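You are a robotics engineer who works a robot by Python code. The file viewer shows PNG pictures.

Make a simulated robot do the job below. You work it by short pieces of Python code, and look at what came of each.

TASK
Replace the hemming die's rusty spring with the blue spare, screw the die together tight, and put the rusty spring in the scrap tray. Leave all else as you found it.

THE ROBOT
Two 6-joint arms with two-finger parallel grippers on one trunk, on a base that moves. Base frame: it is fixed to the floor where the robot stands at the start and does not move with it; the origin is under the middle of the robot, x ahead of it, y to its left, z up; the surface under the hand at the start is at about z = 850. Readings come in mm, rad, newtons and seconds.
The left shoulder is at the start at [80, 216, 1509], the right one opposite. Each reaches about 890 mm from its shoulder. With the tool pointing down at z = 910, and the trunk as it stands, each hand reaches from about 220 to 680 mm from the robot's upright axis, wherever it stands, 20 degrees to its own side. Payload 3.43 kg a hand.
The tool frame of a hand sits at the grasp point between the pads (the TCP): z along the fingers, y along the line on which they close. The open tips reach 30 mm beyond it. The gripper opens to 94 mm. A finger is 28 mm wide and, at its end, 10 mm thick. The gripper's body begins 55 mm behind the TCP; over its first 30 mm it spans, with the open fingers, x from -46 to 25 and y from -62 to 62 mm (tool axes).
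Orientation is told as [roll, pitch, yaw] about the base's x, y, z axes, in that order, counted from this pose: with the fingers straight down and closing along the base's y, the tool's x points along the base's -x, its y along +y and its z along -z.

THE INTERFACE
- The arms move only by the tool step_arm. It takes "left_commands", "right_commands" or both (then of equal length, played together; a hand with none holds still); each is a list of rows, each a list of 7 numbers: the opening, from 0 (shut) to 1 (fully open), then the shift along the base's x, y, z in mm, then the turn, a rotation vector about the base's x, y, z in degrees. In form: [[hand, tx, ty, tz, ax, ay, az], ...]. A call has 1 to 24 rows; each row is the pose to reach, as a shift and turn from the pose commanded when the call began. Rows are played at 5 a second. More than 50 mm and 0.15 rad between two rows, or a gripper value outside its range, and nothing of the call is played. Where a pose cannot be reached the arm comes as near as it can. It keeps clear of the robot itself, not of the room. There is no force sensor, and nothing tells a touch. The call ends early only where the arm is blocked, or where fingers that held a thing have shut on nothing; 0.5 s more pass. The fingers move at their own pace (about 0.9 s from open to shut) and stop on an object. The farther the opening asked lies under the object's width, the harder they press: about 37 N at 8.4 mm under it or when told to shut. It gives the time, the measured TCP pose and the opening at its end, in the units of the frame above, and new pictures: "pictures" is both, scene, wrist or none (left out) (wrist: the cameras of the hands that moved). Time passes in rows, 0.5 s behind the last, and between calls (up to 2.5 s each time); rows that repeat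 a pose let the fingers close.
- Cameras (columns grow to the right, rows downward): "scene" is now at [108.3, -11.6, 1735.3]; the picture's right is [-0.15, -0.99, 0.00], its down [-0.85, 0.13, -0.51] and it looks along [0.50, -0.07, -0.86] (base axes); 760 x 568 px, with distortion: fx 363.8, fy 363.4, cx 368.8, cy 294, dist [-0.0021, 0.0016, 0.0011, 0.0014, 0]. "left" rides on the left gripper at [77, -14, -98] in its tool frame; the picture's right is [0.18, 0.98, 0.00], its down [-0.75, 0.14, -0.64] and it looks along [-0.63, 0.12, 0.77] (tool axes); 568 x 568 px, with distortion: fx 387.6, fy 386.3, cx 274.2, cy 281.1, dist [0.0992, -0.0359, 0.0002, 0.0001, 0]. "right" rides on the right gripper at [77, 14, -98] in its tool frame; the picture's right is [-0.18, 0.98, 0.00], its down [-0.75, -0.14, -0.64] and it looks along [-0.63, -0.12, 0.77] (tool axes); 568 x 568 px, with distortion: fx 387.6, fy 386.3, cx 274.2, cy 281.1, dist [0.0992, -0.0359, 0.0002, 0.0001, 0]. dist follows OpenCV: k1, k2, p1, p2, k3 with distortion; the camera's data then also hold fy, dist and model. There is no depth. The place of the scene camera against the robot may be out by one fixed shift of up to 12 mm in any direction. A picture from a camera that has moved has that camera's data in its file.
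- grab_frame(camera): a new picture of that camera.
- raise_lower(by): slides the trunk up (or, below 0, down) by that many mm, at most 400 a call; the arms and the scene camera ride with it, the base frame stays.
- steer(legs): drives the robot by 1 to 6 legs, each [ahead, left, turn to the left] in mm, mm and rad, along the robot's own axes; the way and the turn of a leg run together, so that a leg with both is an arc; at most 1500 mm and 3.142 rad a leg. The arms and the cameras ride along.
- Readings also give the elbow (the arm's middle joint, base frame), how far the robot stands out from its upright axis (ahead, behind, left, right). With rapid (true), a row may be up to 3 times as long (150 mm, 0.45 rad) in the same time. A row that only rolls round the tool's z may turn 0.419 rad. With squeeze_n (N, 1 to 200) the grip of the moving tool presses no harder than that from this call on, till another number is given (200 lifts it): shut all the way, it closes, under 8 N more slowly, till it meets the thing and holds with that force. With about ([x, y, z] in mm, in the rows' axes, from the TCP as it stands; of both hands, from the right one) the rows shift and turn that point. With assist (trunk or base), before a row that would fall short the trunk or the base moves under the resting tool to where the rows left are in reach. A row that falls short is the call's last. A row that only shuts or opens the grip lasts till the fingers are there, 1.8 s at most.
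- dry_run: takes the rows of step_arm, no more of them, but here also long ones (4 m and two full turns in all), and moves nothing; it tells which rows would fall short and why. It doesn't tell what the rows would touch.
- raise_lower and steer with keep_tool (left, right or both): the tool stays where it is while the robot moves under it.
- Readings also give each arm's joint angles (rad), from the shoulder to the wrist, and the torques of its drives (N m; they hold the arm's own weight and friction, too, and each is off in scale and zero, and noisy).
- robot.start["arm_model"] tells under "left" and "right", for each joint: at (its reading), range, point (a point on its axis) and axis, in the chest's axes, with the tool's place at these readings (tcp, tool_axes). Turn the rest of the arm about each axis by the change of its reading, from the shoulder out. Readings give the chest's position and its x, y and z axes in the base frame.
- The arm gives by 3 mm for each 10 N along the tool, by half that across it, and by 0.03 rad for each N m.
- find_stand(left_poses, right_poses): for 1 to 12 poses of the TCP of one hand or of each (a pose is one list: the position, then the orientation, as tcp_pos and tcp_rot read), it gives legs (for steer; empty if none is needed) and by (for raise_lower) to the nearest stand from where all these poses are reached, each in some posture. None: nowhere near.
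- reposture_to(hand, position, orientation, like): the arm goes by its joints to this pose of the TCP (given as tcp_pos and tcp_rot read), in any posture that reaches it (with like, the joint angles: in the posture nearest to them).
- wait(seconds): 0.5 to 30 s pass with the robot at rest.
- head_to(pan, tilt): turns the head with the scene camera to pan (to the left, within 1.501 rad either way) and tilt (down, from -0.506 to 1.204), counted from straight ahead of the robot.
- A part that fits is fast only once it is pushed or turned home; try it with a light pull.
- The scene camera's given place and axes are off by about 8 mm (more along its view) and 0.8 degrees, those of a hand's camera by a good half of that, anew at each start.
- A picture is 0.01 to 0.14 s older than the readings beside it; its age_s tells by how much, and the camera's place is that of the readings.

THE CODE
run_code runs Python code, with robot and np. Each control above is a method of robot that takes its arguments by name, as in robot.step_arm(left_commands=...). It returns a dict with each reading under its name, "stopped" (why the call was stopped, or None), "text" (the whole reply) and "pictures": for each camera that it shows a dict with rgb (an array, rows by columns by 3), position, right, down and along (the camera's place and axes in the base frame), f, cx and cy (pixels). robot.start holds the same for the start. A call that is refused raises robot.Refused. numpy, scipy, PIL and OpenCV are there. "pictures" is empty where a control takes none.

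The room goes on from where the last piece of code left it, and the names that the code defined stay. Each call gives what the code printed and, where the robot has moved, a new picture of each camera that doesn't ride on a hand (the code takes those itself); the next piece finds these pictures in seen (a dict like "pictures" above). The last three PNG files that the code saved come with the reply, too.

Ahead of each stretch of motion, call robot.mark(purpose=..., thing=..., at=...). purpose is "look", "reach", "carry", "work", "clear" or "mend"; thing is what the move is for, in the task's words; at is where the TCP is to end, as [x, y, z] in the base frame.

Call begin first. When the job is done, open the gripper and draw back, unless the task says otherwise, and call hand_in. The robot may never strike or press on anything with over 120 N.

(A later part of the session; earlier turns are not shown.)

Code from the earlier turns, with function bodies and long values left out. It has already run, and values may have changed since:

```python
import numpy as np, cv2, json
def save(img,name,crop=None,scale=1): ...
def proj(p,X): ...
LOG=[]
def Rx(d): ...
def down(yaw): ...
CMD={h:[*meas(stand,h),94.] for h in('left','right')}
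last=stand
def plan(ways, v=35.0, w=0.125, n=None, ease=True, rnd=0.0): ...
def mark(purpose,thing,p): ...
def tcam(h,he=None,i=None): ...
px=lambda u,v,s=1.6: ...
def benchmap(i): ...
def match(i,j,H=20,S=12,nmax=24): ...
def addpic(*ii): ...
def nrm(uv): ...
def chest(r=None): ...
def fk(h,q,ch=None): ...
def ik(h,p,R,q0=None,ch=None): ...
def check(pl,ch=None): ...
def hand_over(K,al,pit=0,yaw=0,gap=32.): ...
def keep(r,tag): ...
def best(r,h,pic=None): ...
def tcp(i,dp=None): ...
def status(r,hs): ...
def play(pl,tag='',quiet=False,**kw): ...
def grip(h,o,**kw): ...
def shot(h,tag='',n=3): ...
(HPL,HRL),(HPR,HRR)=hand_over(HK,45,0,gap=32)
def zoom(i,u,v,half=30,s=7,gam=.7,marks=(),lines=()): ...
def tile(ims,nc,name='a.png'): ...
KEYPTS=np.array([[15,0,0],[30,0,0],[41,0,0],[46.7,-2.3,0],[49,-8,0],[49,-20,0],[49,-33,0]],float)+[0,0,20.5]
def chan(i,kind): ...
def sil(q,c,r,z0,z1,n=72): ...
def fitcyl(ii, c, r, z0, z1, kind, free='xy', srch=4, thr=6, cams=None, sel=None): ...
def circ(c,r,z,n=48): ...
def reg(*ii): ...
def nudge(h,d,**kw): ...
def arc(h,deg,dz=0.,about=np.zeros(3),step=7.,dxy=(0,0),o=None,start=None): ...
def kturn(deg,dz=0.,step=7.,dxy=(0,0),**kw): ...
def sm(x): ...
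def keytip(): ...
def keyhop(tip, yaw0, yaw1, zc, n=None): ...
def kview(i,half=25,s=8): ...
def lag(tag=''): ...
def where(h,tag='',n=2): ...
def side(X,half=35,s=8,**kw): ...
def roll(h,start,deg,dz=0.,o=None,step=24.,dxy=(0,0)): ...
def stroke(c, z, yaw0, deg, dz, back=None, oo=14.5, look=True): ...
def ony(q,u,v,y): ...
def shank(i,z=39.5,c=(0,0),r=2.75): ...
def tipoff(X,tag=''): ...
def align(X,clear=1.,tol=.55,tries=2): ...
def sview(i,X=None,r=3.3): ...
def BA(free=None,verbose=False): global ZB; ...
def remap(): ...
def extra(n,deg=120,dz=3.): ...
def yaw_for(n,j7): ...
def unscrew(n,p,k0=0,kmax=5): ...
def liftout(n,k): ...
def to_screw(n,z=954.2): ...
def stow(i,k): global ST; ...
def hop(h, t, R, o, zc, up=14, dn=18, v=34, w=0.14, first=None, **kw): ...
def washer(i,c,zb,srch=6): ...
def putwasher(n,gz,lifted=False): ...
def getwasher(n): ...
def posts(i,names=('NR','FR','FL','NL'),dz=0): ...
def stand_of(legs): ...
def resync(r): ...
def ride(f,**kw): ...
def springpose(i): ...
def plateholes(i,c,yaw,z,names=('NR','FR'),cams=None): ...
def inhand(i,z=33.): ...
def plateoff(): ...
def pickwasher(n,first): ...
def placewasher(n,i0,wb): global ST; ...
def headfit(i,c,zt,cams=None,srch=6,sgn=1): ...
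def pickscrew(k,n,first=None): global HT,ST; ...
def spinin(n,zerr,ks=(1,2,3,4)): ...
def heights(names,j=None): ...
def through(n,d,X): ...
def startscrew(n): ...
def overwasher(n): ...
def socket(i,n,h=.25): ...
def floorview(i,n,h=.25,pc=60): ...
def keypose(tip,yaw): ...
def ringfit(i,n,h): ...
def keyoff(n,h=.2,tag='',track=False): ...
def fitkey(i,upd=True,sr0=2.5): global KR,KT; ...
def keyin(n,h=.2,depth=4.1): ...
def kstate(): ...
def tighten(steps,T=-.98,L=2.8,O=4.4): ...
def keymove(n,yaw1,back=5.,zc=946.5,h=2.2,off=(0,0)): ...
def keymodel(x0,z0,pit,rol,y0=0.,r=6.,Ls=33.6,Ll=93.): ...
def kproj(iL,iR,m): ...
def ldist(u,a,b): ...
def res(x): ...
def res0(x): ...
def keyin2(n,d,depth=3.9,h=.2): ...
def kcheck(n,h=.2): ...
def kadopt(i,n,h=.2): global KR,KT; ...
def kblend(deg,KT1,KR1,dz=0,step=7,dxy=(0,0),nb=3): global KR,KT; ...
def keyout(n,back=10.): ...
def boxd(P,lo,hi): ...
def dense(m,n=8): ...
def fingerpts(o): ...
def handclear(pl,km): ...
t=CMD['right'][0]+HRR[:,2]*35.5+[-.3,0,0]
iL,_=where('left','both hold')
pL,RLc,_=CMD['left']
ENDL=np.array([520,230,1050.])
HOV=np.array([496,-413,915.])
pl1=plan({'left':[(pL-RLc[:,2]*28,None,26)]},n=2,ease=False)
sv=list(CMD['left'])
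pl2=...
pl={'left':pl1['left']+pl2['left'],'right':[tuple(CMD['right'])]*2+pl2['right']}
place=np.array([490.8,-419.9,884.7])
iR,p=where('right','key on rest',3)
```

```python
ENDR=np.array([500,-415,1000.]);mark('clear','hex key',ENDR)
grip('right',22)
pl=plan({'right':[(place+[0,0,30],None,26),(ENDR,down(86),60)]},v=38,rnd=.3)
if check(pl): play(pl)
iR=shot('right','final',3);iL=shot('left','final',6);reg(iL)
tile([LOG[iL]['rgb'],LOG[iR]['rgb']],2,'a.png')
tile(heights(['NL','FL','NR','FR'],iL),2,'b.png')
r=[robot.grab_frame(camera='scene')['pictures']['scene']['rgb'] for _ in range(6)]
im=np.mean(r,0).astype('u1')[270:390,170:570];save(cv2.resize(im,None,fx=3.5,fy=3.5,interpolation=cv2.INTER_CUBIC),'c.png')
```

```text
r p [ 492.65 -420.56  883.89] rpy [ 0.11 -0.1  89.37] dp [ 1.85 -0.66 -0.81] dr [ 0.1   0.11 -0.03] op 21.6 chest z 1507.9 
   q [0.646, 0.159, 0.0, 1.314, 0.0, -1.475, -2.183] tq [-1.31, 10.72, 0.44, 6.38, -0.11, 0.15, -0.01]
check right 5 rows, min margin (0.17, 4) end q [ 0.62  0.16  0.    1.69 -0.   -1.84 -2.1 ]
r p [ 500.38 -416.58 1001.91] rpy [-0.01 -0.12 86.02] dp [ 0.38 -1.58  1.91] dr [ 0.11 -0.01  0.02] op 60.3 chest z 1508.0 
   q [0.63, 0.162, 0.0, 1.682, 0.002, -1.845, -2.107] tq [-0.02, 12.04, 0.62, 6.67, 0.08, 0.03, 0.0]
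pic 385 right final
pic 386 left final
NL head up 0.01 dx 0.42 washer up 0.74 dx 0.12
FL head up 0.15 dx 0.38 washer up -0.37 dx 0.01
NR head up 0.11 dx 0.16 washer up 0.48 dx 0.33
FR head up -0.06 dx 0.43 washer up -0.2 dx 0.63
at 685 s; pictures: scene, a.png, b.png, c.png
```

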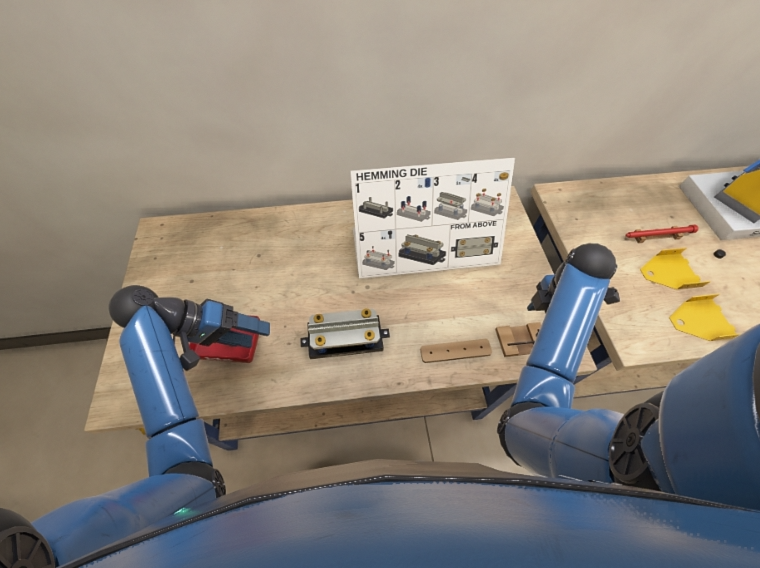

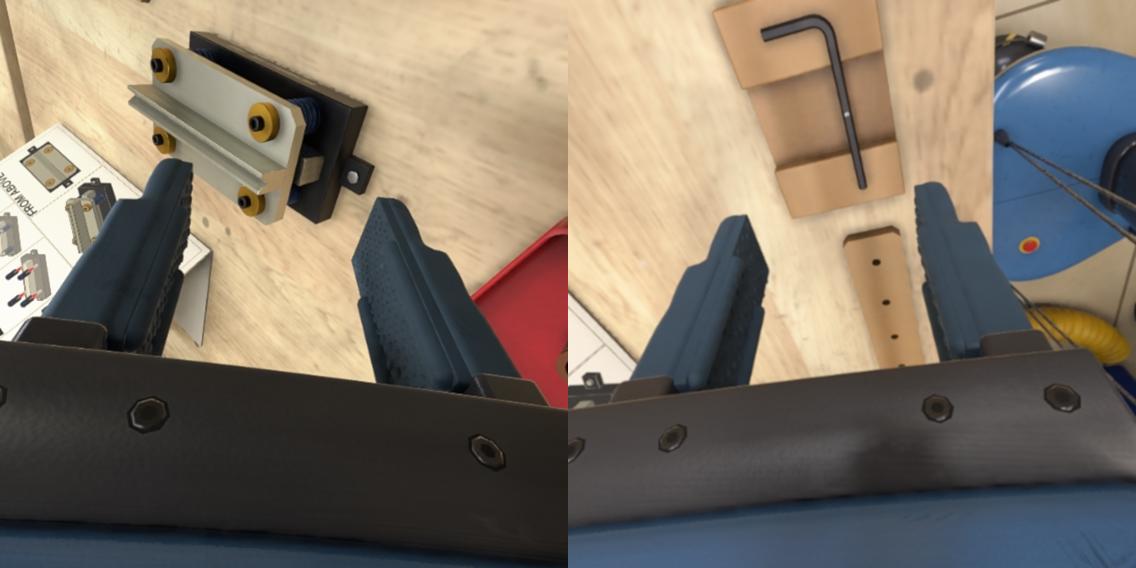

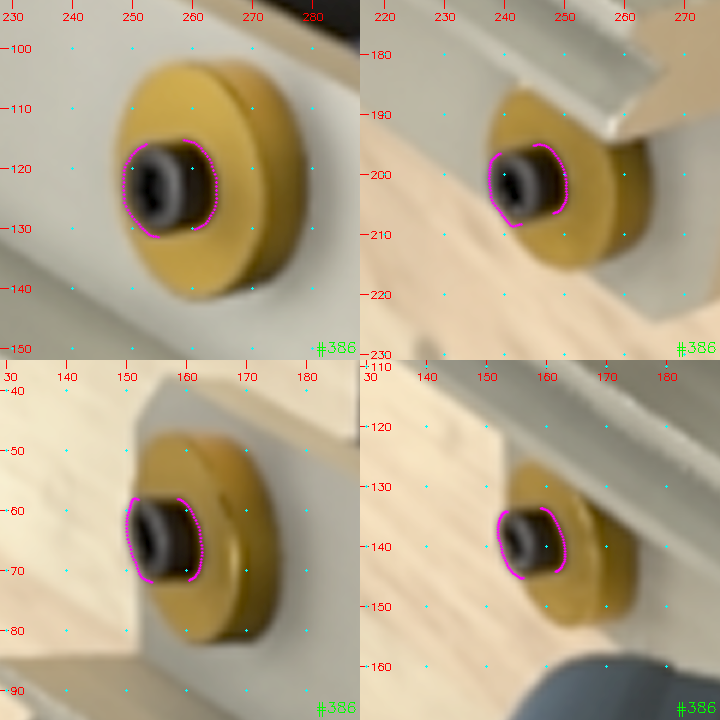

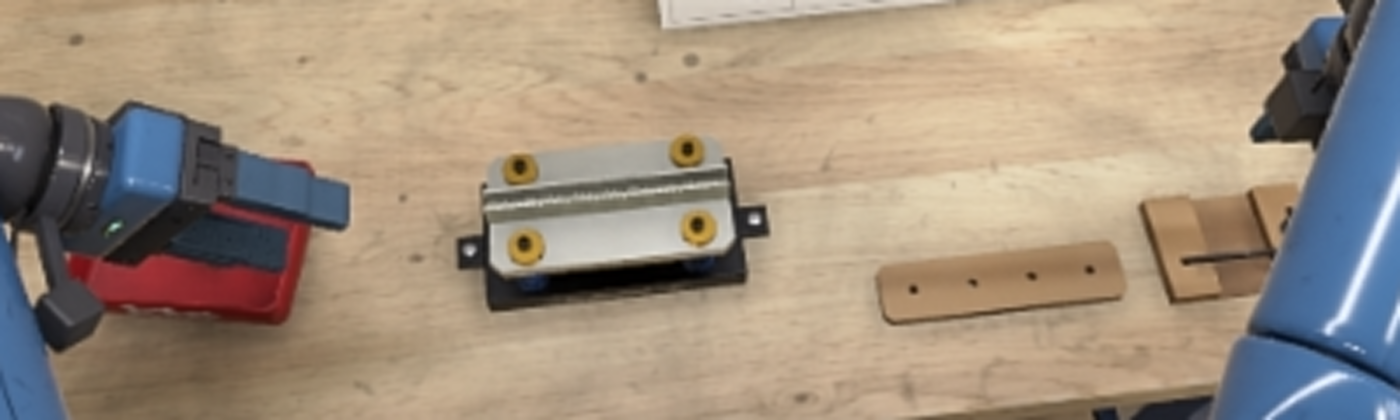

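```python
now=robot.grab_frame(camera='scene')['pictures']['scene']['rgb']
tile([LOG[3]['rgb'],now],2,'a.png')
save(zoom(386,530,370,38,8),'b.png')
```

```text
at 685 s; pictures: a.png, b.png
```

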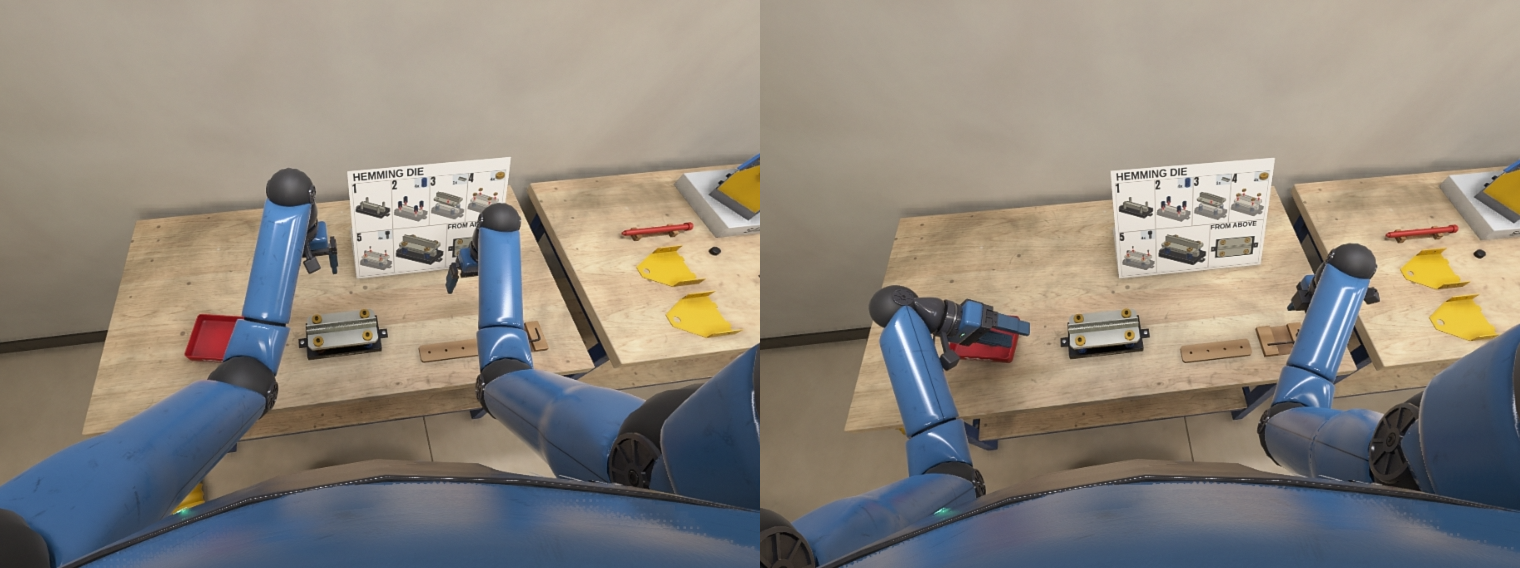

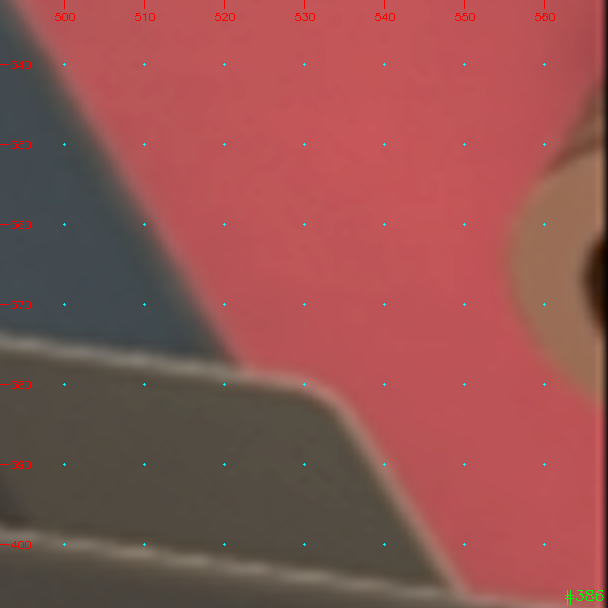

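Request:
hand_in()

```text
Handed in.
```

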